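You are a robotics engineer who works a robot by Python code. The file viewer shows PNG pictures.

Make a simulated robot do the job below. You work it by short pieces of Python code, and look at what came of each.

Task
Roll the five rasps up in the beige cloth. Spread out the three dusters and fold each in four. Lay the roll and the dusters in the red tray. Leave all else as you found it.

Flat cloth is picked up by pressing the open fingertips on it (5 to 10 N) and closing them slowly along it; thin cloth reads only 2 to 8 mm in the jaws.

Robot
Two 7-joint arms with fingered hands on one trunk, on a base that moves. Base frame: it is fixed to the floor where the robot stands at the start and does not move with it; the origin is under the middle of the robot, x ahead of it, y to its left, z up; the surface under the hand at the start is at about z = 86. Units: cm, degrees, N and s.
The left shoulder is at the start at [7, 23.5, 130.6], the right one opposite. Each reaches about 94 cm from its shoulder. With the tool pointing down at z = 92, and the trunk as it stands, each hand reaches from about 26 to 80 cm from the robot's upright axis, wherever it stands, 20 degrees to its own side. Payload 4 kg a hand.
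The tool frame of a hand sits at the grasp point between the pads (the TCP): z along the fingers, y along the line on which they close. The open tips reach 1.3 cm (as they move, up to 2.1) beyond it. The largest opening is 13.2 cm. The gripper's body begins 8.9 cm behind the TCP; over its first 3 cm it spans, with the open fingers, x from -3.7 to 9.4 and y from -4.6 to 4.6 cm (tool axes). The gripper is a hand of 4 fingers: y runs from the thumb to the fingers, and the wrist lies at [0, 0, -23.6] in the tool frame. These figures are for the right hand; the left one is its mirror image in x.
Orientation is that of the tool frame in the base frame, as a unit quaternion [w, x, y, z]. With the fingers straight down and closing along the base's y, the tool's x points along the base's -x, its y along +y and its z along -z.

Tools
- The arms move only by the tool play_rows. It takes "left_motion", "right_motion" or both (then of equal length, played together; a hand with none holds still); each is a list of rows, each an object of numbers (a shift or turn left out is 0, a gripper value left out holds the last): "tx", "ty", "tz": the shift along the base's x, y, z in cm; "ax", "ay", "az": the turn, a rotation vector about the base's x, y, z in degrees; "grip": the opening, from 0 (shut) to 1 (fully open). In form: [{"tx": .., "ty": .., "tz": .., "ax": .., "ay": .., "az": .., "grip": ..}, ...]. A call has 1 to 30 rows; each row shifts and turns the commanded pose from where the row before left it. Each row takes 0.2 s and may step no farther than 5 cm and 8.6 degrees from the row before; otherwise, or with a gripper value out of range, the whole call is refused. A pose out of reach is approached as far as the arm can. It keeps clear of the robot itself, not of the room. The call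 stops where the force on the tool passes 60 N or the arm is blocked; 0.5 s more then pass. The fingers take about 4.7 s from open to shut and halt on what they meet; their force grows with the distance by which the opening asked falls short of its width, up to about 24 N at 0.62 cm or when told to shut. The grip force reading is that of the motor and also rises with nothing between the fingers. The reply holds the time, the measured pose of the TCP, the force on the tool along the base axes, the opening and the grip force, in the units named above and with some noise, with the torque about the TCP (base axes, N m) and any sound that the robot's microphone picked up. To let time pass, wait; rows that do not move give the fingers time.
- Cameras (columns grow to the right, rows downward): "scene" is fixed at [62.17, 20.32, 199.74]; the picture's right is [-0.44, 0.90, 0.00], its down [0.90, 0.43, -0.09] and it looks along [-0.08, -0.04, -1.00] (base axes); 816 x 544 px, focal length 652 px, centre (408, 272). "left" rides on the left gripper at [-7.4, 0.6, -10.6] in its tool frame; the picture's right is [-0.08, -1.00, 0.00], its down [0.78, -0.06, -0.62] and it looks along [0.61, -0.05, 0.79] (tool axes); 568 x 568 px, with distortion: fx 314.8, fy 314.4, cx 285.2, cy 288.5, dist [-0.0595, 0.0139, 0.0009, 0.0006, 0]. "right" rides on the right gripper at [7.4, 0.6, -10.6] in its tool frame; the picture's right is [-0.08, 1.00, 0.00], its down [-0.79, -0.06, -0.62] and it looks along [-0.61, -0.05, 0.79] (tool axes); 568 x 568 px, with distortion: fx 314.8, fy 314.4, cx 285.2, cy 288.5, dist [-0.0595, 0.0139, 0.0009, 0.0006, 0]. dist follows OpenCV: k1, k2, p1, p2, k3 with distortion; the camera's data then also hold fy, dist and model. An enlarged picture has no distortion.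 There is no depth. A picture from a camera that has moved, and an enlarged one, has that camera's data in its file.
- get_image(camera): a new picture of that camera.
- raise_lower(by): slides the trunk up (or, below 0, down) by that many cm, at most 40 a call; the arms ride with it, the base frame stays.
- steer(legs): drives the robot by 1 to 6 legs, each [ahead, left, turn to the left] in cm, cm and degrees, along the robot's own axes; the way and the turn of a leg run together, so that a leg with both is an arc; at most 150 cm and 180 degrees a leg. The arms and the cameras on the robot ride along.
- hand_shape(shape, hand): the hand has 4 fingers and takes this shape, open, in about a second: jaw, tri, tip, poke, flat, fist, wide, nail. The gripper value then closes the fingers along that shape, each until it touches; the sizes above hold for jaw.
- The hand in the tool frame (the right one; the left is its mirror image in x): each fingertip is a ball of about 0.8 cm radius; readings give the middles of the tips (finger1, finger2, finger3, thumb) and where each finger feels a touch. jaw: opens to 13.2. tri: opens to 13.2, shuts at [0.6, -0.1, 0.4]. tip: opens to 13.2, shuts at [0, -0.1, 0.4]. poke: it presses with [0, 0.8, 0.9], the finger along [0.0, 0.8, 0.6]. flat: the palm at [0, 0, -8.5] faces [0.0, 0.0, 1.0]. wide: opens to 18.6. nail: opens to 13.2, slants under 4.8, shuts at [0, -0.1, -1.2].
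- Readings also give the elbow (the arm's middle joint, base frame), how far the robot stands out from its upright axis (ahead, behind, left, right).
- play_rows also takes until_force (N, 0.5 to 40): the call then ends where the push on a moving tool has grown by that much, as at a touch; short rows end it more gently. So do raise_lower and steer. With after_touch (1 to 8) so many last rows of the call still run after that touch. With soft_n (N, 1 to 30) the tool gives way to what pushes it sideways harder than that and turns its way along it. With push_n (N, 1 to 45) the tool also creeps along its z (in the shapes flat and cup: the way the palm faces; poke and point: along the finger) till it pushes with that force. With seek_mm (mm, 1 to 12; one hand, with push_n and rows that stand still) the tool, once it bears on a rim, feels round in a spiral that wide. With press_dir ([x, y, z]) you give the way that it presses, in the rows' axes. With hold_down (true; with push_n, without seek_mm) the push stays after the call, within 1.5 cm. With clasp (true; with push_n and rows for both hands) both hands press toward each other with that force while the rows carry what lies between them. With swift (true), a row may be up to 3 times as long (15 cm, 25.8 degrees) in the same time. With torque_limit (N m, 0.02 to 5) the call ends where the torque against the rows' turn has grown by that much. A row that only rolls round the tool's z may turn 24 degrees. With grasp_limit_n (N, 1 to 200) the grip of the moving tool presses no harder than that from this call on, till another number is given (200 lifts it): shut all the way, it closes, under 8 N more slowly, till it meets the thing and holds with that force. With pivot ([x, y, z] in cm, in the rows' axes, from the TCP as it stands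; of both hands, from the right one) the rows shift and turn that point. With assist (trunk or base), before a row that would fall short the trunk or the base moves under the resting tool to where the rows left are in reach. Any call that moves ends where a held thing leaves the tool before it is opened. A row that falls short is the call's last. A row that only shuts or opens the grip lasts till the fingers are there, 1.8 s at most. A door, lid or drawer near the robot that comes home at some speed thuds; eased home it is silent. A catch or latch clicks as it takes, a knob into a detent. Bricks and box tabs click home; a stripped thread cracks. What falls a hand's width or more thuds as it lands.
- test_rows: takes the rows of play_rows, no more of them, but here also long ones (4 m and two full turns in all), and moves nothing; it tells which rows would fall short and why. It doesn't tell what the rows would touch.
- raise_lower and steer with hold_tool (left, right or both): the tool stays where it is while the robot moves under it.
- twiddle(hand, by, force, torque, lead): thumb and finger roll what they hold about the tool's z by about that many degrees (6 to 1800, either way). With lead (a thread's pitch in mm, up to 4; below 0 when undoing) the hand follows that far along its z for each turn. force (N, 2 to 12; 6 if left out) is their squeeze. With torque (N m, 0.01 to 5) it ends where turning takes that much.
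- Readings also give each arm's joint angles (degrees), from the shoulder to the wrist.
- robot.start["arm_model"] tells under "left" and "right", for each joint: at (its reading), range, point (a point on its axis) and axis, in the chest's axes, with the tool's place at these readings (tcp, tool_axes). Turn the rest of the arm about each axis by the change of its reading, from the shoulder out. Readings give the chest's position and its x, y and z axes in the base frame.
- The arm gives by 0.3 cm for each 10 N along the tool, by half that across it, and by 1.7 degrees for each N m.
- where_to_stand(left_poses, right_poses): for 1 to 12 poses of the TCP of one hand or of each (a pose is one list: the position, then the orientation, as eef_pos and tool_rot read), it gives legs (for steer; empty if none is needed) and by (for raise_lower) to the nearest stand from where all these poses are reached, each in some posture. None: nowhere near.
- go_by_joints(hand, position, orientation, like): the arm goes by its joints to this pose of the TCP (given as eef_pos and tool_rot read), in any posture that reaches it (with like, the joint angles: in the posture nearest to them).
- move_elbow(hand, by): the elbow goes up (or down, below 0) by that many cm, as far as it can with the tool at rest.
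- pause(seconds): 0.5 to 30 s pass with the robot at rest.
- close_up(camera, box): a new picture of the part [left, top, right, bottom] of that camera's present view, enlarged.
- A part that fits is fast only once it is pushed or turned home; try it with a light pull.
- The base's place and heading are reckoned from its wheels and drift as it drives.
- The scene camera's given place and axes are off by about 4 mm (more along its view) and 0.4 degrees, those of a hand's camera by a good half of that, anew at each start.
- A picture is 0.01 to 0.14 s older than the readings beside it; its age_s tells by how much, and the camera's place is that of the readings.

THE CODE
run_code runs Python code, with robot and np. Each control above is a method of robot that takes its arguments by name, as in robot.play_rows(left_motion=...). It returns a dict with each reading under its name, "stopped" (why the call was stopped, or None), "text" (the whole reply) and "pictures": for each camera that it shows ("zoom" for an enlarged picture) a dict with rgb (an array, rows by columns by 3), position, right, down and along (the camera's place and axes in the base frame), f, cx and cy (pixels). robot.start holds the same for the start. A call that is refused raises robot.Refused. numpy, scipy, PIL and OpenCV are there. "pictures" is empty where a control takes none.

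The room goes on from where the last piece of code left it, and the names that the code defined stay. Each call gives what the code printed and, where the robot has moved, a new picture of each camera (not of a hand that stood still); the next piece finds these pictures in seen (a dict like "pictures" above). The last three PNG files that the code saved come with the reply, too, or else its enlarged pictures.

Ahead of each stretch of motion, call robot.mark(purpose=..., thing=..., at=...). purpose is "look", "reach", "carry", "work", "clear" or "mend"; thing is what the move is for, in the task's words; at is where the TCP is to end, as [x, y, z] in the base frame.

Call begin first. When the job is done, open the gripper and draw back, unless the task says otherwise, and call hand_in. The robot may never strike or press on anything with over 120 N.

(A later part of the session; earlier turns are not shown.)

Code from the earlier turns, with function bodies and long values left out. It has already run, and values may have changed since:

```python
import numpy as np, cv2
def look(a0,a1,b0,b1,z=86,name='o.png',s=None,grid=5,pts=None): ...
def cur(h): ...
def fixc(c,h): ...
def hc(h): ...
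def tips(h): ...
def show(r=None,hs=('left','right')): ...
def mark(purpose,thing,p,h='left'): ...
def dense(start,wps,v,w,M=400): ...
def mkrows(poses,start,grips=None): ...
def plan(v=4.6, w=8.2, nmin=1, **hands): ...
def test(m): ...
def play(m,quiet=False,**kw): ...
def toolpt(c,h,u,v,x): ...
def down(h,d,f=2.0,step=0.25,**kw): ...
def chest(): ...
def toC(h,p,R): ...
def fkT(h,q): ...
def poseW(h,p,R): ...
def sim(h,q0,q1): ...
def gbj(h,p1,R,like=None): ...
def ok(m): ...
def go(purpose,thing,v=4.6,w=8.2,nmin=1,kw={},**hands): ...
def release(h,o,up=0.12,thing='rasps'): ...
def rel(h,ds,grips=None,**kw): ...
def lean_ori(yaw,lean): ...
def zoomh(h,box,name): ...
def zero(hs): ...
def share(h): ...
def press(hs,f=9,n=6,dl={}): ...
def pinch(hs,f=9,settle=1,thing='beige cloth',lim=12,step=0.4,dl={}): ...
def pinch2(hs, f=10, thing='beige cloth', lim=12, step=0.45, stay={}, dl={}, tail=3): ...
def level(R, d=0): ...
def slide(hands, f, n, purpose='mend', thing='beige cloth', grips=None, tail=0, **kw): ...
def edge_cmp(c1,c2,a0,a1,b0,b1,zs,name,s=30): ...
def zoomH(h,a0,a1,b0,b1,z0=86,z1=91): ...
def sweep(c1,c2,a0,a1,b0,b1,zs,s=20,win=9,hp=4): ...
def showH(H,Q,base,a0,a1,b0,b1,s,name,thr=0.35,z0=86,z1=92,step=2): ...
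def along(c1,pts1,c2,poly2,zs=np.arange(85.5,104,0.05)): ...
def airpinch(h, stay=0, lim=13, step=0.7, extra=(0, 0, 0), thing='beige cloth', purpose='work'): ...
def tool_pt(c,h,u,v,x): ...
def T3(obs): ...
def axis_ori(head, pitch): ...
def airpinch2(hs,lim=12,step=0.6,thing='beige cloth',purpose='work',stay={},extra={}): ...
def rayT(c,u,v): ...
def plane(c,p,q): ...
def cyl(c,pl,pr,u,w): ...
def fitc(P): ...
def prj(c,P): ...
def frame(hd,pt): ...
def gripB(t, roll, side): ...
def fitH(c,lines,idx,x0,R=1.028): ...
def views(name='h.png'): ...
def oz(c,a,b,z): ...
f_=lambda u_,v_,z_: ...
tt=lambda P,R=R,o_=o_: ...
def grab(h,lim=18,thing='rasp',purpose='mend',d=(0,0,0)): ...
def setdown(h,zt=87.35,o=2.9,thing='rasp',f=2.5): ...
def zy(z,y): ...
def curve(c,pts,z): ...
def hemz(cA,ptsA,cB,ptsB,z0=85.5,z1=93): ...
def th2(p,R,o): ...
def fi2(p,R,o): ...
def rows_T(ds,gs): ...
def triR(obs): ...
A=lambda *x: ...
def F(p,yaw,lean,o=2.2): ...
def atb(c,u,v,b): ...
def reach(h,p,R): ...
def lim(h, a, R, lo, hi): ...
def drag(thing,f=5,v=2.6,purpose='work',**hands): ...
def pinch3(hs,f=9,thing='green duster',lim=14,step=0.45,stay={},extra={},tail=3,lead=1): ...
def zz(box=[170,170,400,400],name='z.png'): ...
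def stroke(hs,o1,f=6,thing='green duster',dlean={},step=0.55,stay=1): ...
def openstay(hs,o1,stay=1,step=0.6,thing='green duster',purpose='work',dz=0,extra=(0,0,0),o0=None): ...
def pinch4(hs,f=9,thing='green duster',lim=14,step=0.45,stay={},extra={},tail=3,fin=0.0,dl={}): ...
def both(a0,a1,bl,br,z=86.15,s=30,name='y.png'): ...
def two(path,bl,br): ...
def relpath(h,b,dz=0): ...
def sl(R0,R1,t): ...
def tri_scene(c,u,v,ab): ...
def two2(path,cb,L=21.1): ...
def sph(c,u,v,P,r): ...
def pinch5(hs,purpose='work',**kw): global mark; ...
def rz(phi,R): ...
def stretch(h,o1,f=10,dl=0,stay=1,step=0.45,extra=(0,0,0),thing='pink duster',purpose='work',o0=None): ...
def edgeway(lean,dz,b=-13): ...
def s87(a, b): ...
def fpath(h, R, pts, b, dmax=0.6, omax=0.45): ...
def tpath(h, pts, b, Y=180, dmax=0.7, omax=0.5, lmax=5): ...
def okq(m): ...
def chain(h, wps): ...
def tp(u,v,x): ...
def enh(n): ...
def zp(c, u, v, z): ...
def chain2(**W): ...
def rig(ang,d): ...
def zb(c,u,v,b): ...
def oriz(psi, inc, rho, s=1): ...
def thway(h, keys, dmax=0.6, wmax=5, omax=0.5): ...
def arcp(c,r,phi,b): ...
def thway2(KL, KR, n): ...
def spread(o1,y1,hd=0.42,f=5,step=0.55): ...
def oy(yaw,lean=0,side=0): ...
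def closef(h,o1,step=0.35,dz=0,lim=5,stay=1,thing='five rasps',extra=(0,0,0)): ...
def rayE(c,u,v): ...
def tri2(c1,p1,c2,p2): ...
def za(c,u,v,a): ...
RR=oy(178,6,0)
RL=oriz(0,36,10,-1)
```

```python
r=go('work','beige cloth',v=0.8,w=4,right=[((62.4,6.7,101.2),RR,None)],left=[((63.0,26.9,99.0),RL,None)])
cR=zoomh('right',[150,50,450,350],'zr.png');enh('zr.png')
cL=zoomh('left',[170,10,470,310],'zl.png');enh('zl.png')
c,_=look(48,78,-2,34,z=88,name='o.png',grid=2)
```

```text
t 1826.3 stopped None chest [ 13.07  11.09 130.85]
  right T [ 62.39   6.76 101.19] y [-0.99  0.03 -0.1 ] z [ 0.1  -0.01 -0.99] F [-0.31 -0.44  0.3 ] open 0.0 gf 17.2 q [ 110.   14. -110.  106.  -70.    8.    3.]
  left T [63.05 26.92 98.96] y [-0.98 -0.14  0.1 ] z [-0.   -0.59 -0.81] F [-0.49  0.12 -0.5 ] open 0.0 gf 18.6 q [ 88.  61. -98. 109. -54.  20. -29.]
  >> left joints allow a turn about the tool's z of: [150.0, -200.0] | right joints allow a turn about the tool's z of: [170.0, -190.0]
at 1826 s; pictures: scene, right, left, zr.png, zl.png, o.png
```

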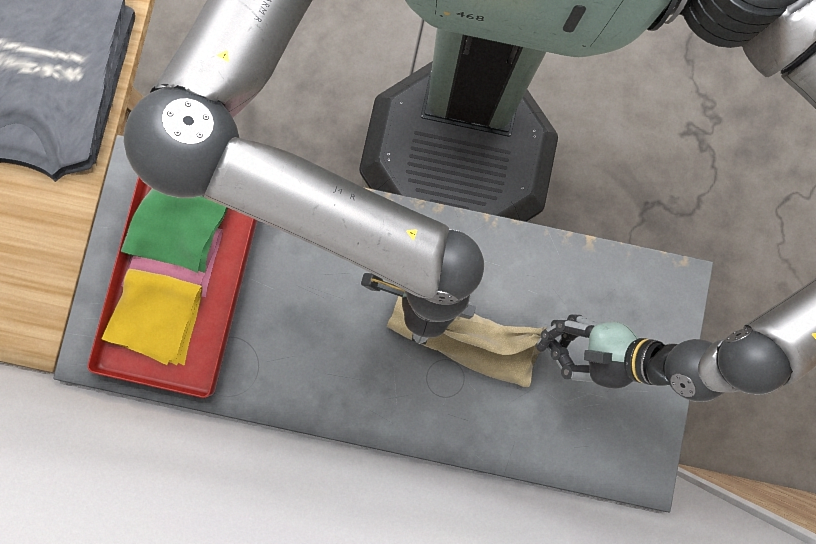

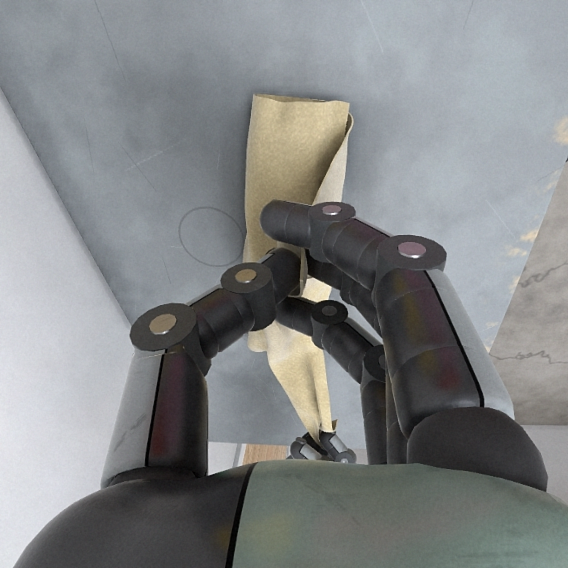

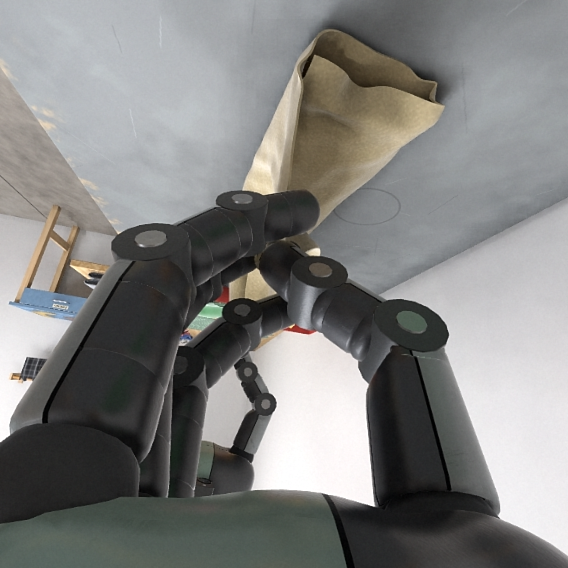

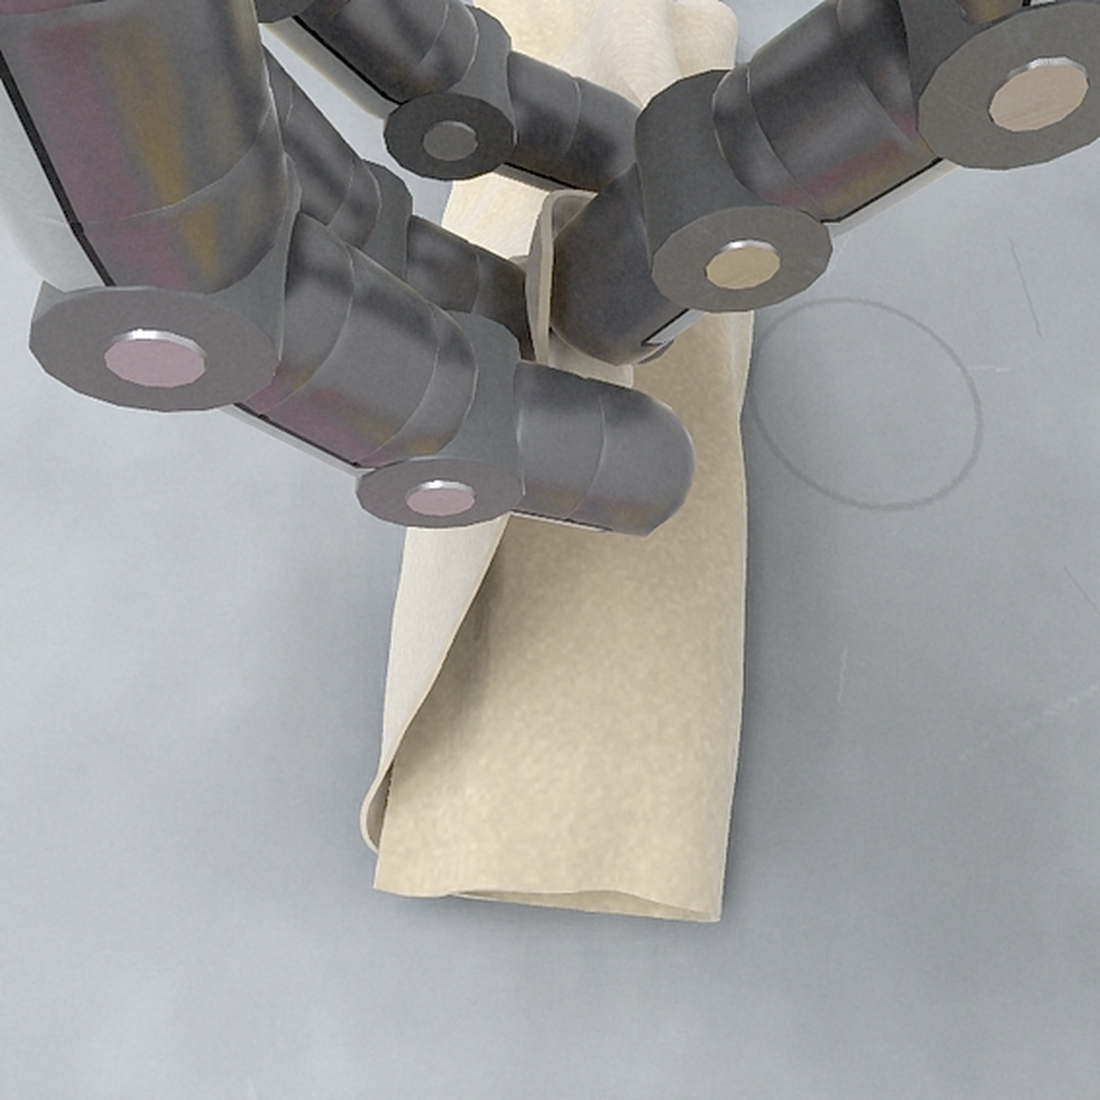

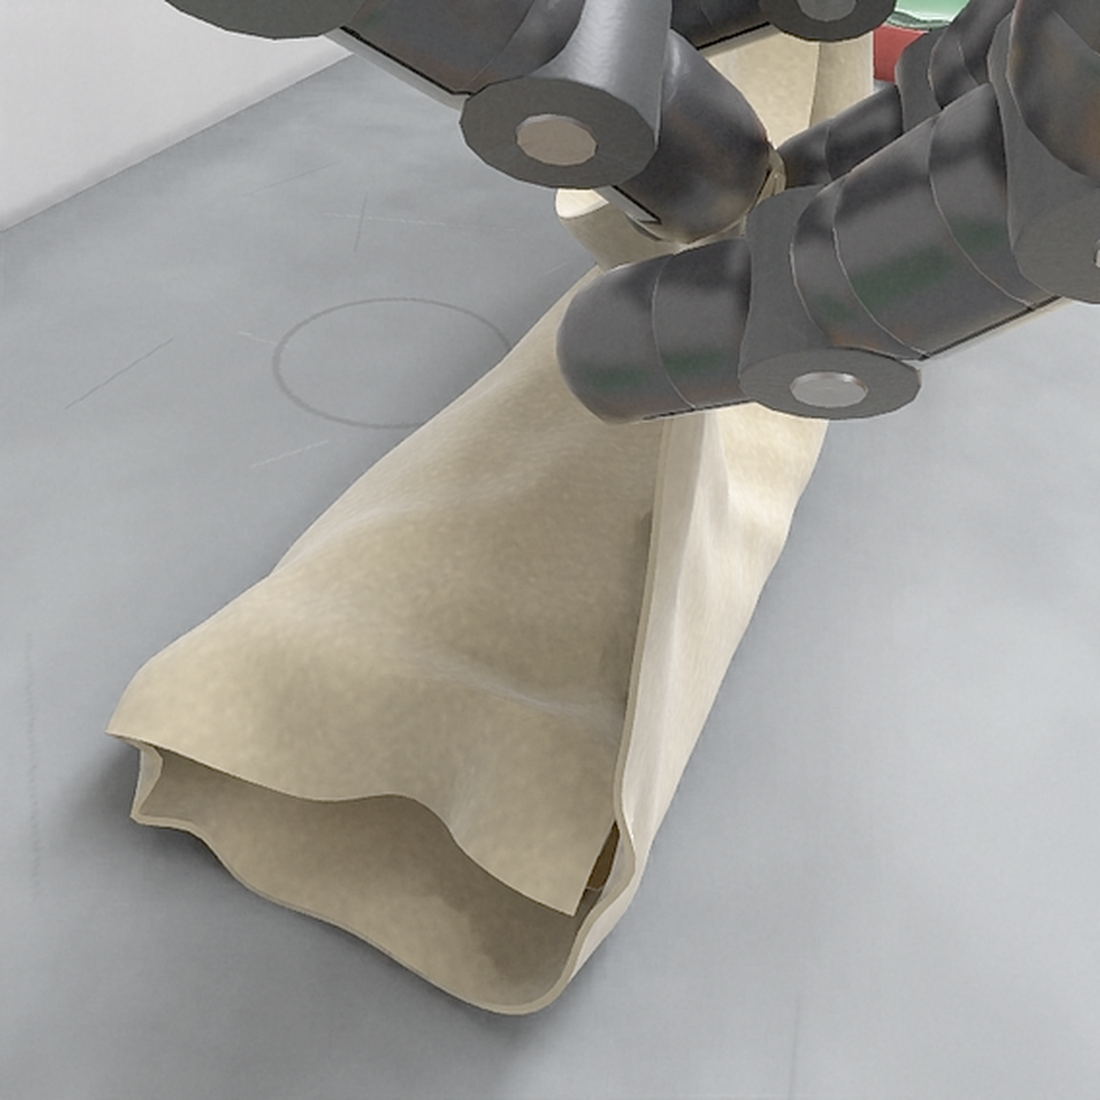

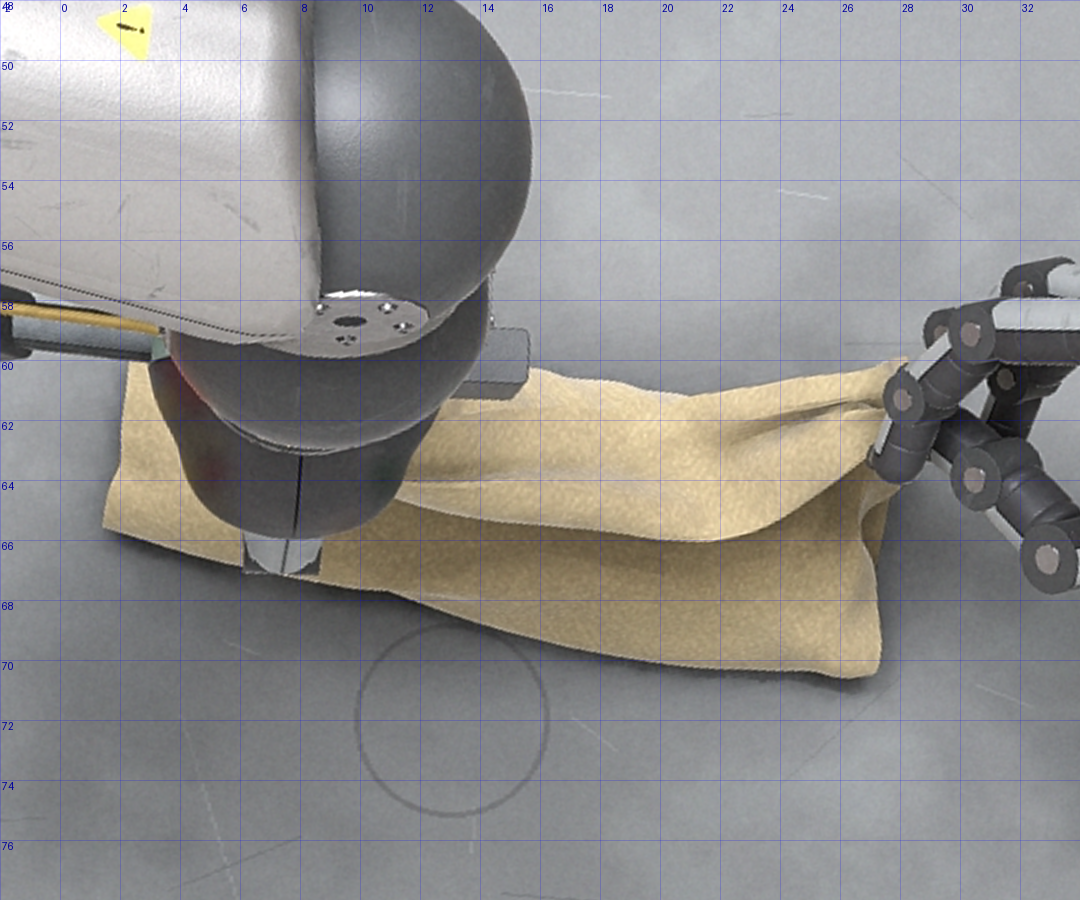

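```python
cR=zoomh('right',[220,290,400,470],'zr.png');enh('zr.png')
cL=zoomh('left',[190,170,350,330],'zl.png');enh('zl.png')
c,_=look(55,72,8,32,z=97,name='o.png',grid=2)
```

```text
at 1826 s; pictures: zr.png, zl.png, o.png
```

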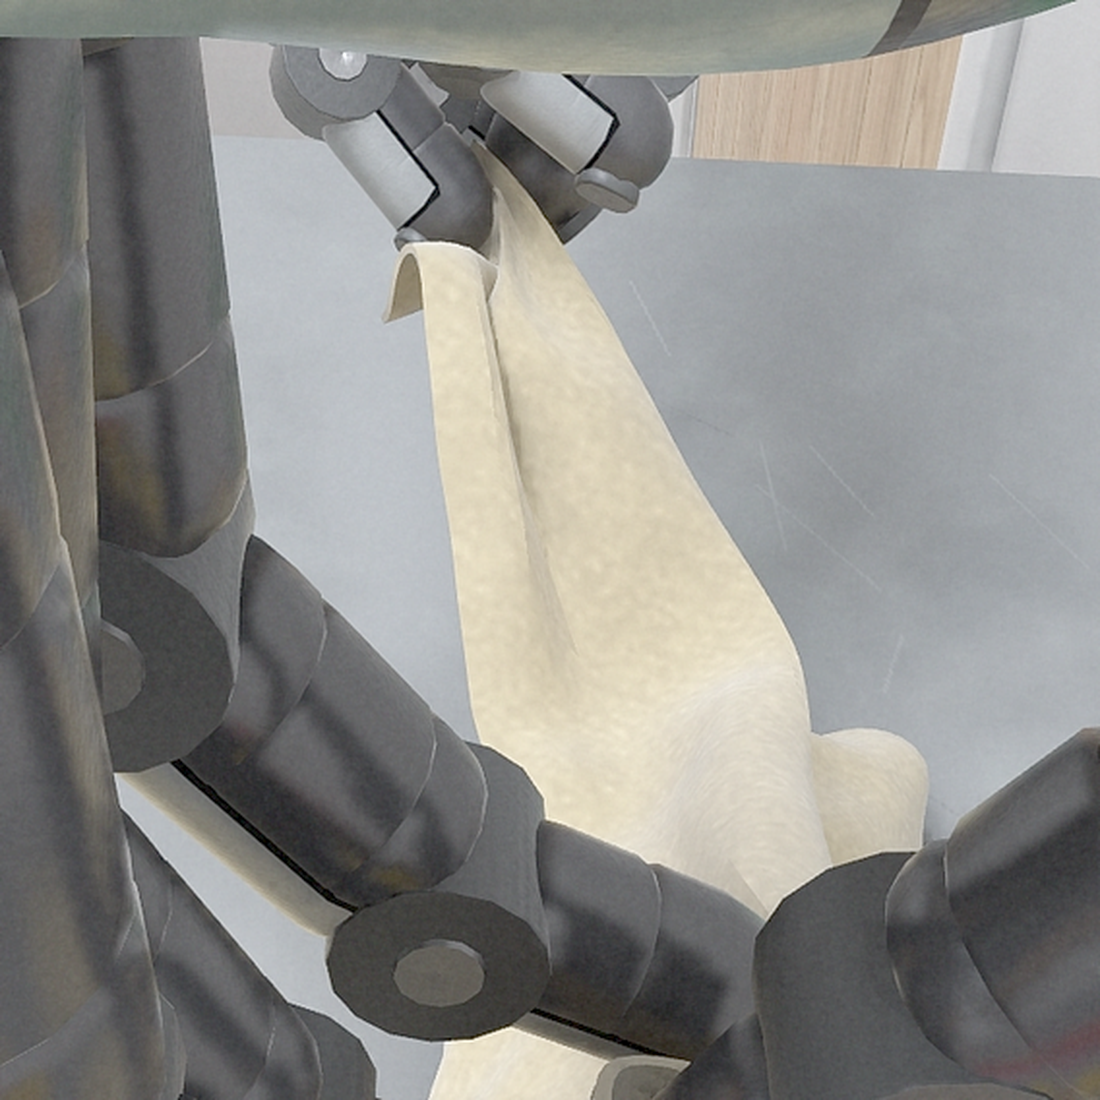

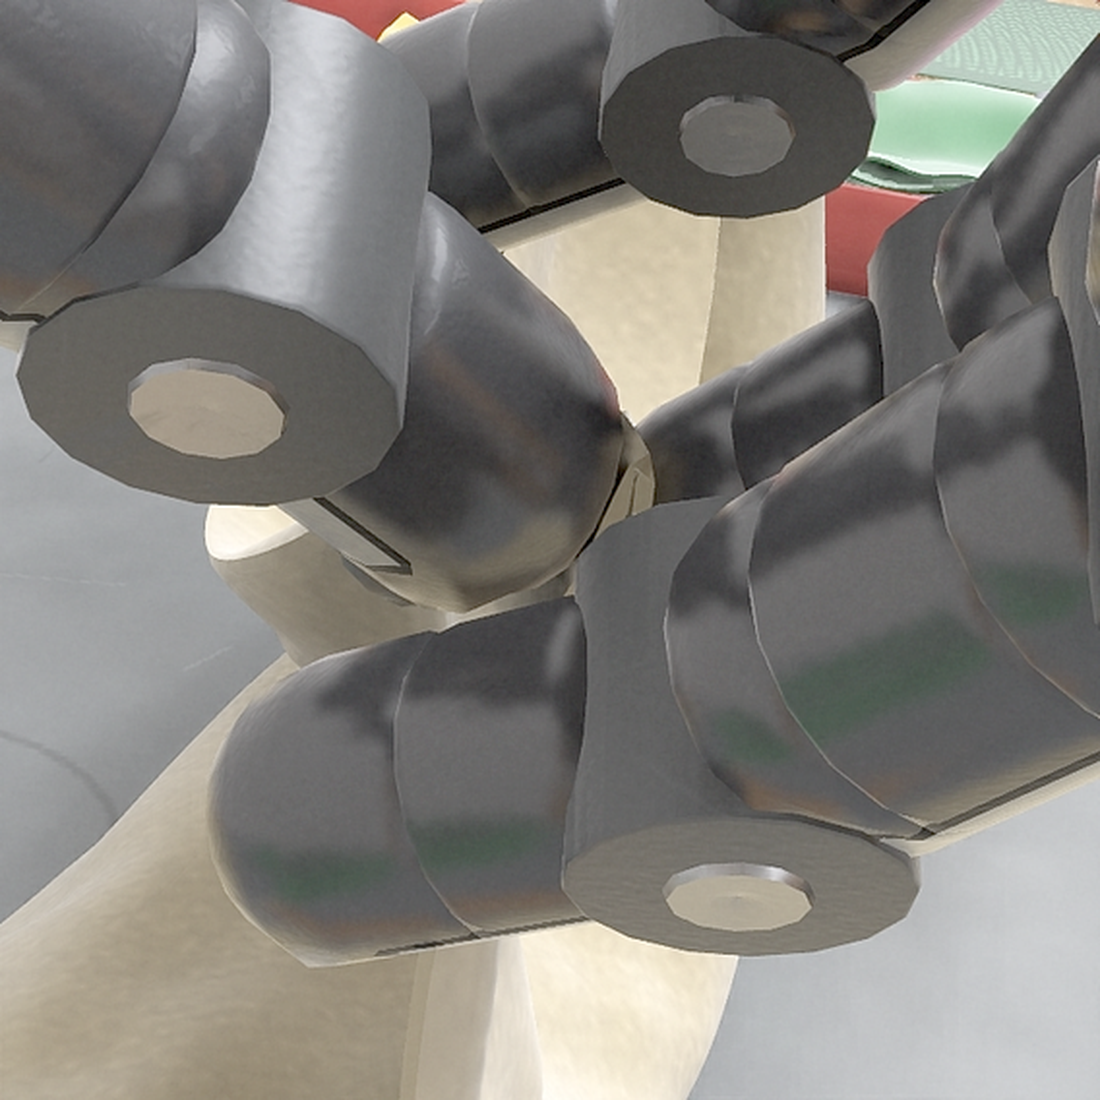

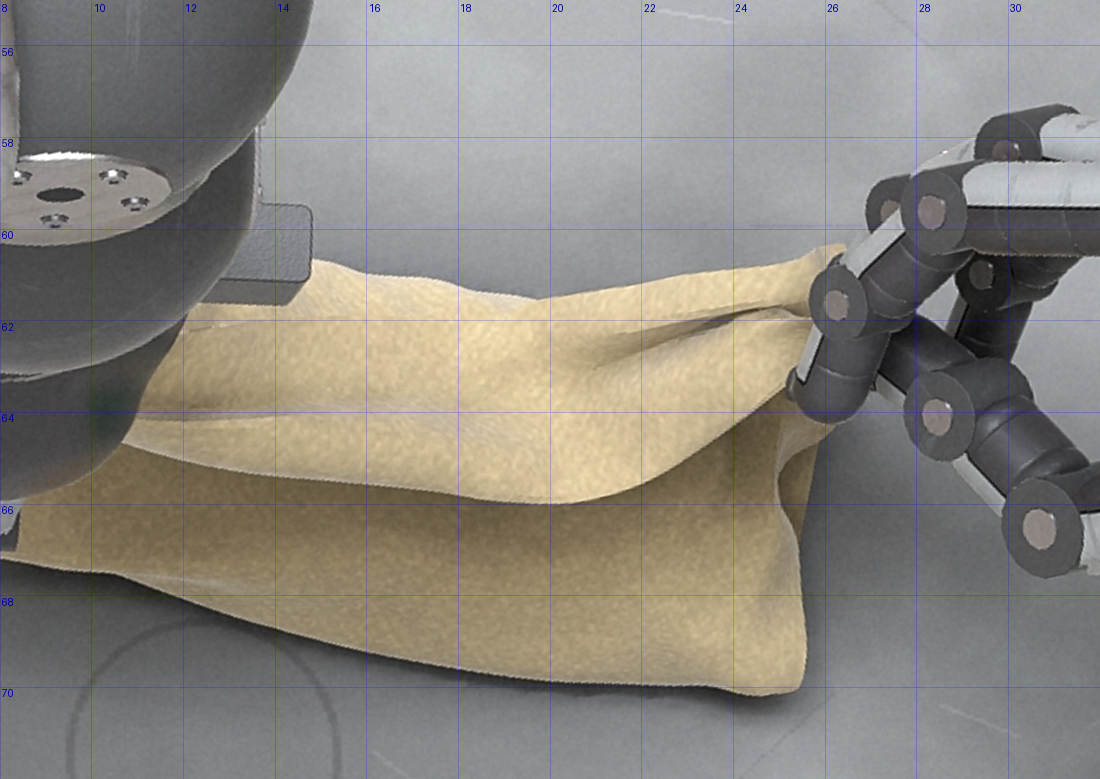

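```python
r=go('work','beige cloth',v=1.1,w=4,
 right=[((66.7,5.9,99.9),RR,None),((71.0,5.0,96.4),oy(176,3,0),None),((73.3,4.5,92.4),oy(175,0,0),None)],
 left=[((67.3,26.7,98.0),RL,None),((70.7,26.4,95.7),oriz(0,36,15,-1),None),((72.4,26.2,92.7),oriz(0,36,20,-1),None)])
c,_=look(52,82,-2,34,z=88,name='o.png',grid=2);l_,r_=views()
```

```text
t 1829.9 stopped None chest [ 13.18  11.08 130.84]
  right T [73.31  4.53 92.37] y [-1.    0.09 -0.01] z [ 0.01  0.   -1.  ] F [-0.46 -0.2   0.9 ] open 0.0 gf 17.0 q [  99.    7. -120.   72.  -64.   17.  -17.]
  left T [72.31 26.15 92.7 ] y [-0.94 -0.28  0.2 ] z [ 0.   -0.59 -0.81] F [-0.58 -0.27  0.4 ] open 0.0 gf 17.7 q [  83.   46. -100.   83.  -51.   25.  -29.]
  >> left joints allow a turn about the tool's z of: [160.0, -220.0] | right joints allow a turn about the tool's z of: [200.0, -170.0]
at 1830 s; pictures: scene, right, left, o.png, h.png
```

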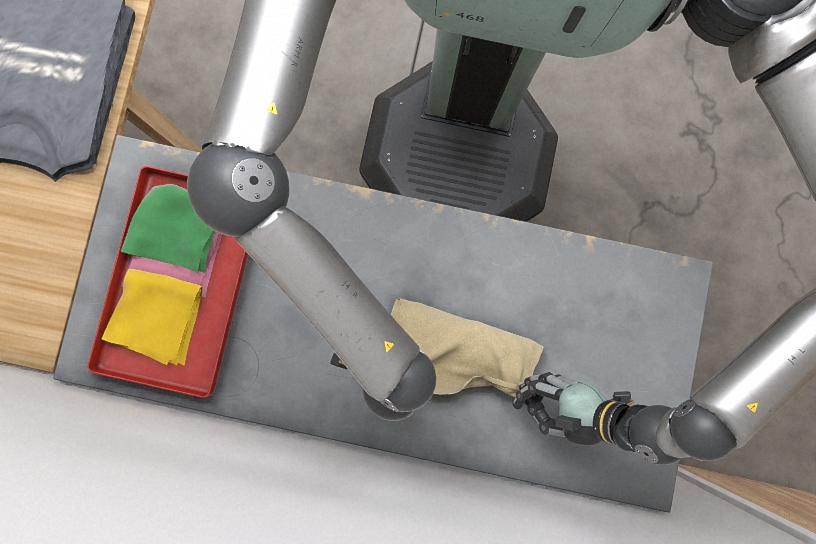

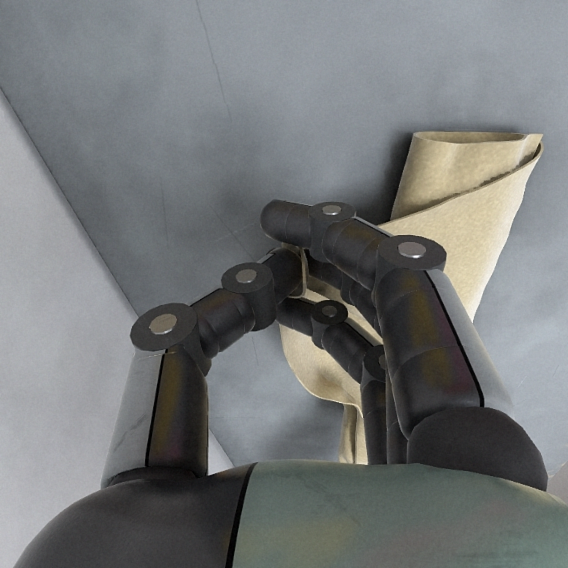

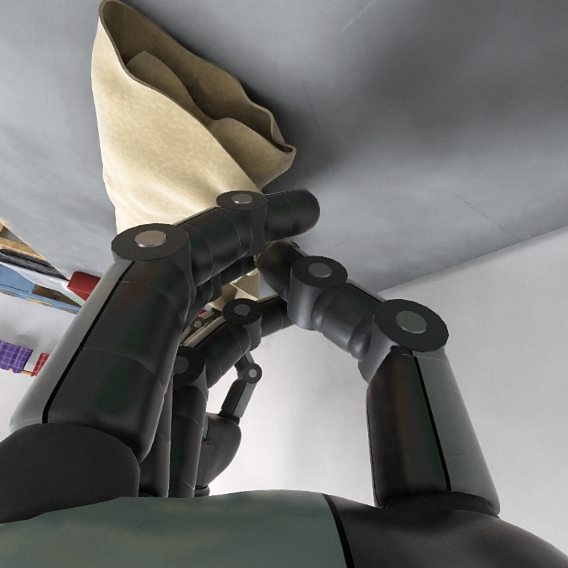

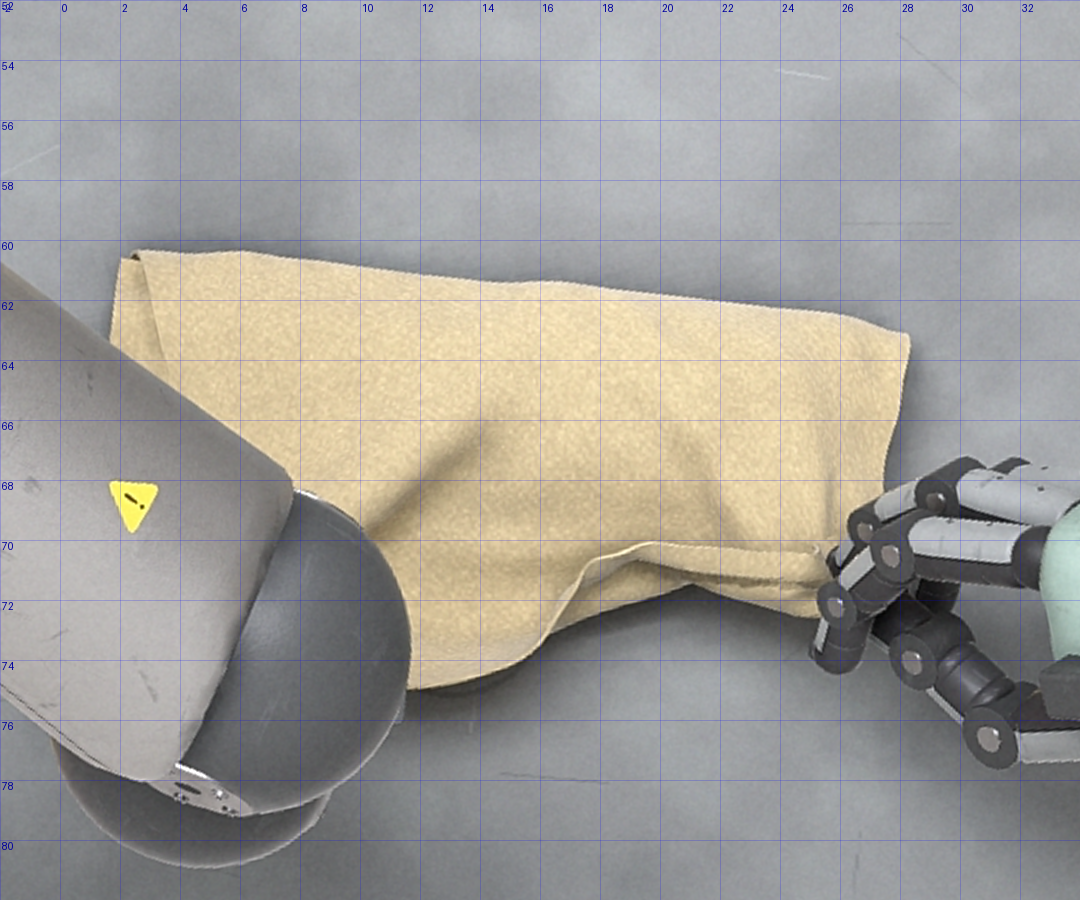

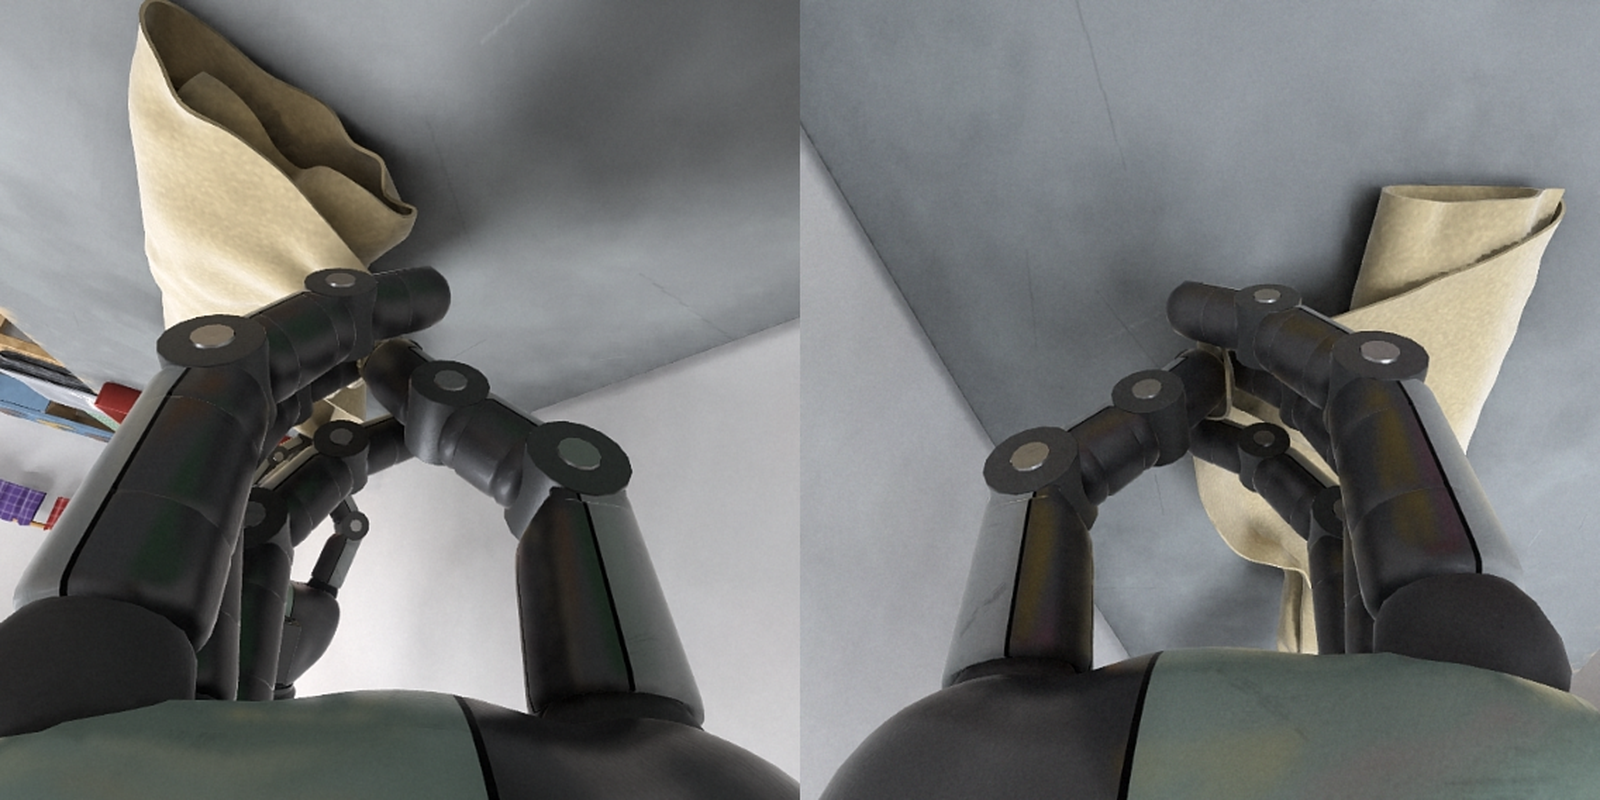

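```python
r=go('work','beige cloth',v=0.7,w=4,
 right=[((73.8,3.2,90.4),oy(172,0,0),None),((74.0,2.4,88.7),oy(170,0,0),None)],
 left=[((72.7,26.0,91.2),oriz(0,36,20,-1),None),((72.8,25.8,89.9),oriz(0,36,20,-1),None)])
print(tips('left'));print(tips('right'))
c,_=look(52,82,-2,34,z=88,name='o.png',grid=2);l_,r_=views()
```

```text
t 1832.2 stopped None chest [ 13.16  11.08 130.84]
  right T [74.    2.32 88.77] y [-0.99  0.17  0.  ] z [-0.  0. -1.] F [-0.08  0.53  1.1 ] open 0.0 gf 16.8 q [  95.    7. -122.   68.  -62.   16.  -17.]
  left T [72.85 25.84 89.92] y [-0.94 -0.28  0.2 ] z [ 0.   -0.59 -0.81] F [-0.44 -0.1   0.2 ] open 0.0 gf 17.9 q [  80.   44. -101.   79.  -49.   25.  -30.]
  >> left joints allow a turn about the tool's z of: [160.0, -220.0] | right joints allow a turn about the tool's z of: [200.0, -170.0]
[[72.33 27.64 88.54]
 [71.33 24.95 89.48]
 [73.88 24.04 90.96]
 [72.87 25.74 89.86]]
[[73.8   0.03 88.63]
 [72.62  2.56 88.06]
 [74.56  4.61 88.64]
 [74.26  2.28 88.75]]
at 1832 s; pictures: scene, right, left, o.png, h.png
```

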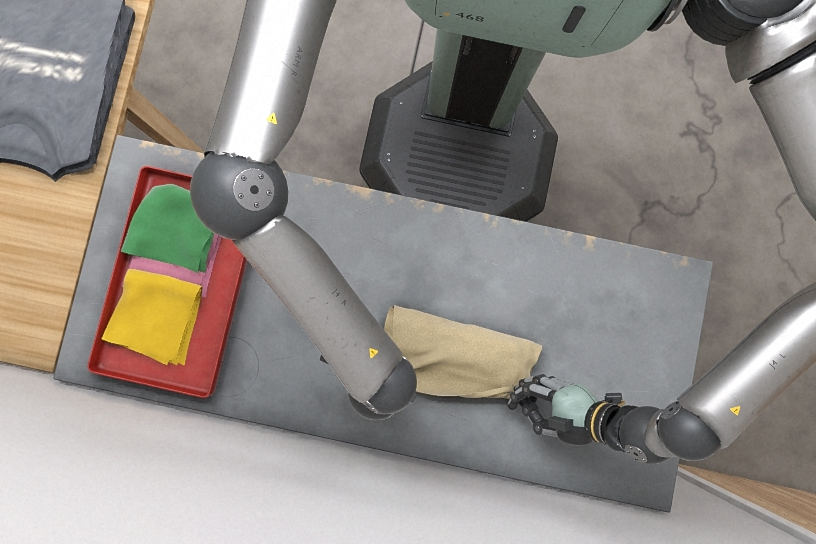

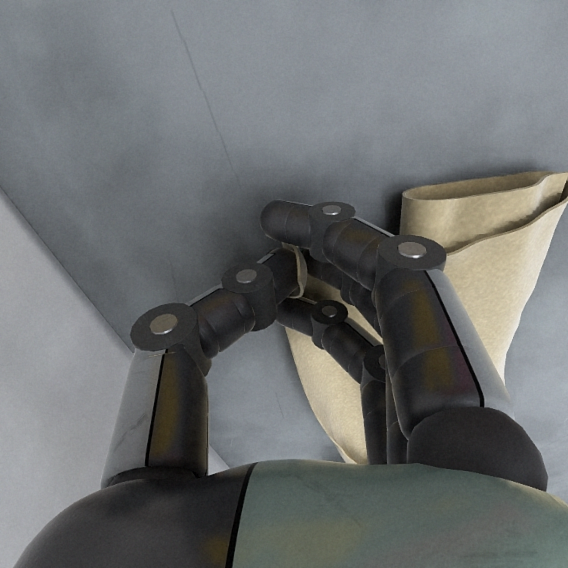

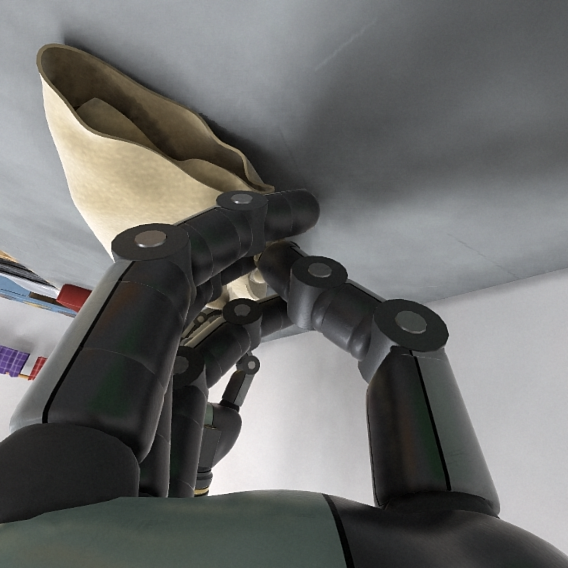

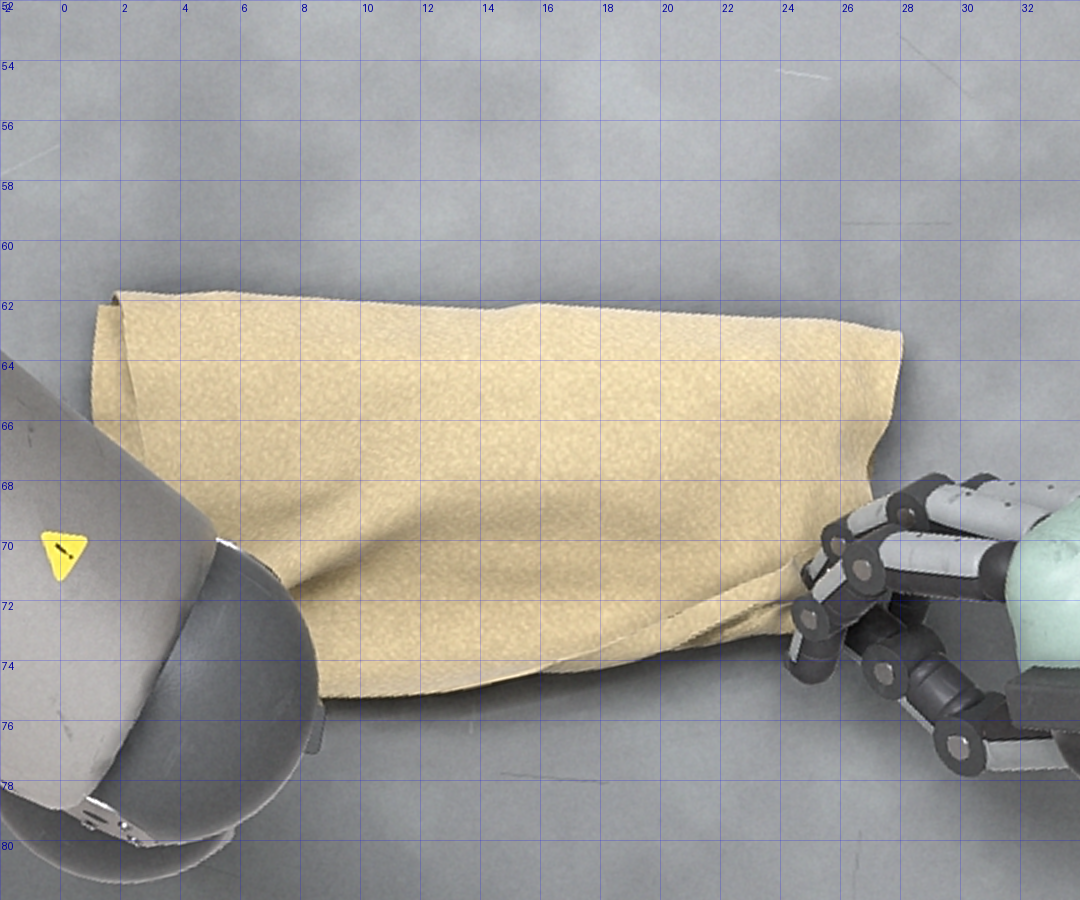

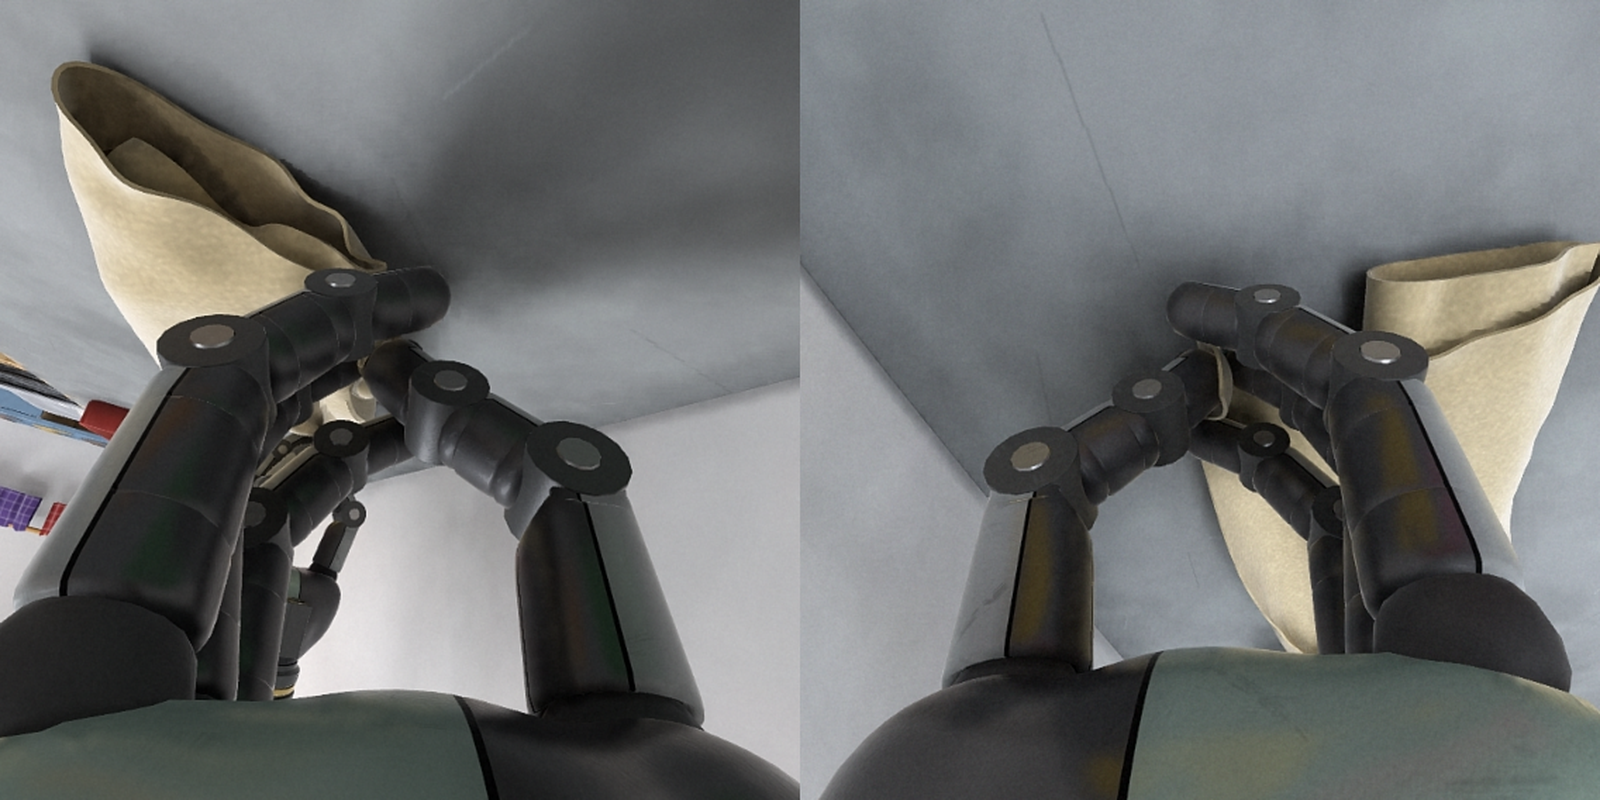

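```python
pL,RLc=cur('left');pR,RRc=cur('right')
oL=2.6;oR=2.4
uL=-RLc[:,1]*oL/2*0.9;uR=-RRc[:,1]*oR/2*0.9
PL=[];PR=[];gL=[];gR=[]
for i in range(1,5):
    PL.append((pL+uL*i/4+np.array([0,0,0.08*i]),RLc));PR.append((pR+uR*i/4,RRc));gL.append(max(1.3,oL*i/4));gR.append(max(1.3,oR*i/4))
PL.append(PL[-1]);PR.append(PR[-1]);gL.append(None);gR.append(None)
qL=PL[-1][0];qR=PR[-1][0]
for s in (0.15,0.35,0.6,0.85,1.0):
    PL.append((qL+s*np.array([1.2,3.2,3.6]),RLc));PR.append((qR+s*np.array([1.0,-2.0,4.0]),RRc));gL.append(None);gR.append(None)
m={'left_motion':mkrows(PL,cur('left'),gL),'right_motion':mkrows(PR,cur('right'),gR)}
if ok(m):
    mark('clear','beige cloth',PL[-1][0],'left');r=play(m)
c,_=look(52,82,-2,34,z=88,name='o.png',grid=2);l_,r_=views()
```

```text
t 1834.8 stopped None chest [ 13.18  11.08 130.84]
  left T [75.11 29.41 93.61] y [-0.94 -0.28  0.2 ] z [ 0.   -0.59 -0.81] F [-0.32 -0.03  0.3 ] open 2.65 gf 0.0 q [  85.   44. -102.   74.  -54.   31.  -34.]
  right T [76.15  0.11 92.76] y [-0.99  0.17  0.  ] z [-0. -0. -1.] F [-0.19 -0.37  0.7 ] open 2.45 gf 0.1 q [  99.    9. -122.   66.  -65.   20.  -21.]
  >> left joints allow a turn about the tool's z of: [160.0, -220.0] | right joints allow a turn about the tool's z of: [200.0, -170.0]
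at 1835 s; pictures: scene, right, left, o.png, h.png
```

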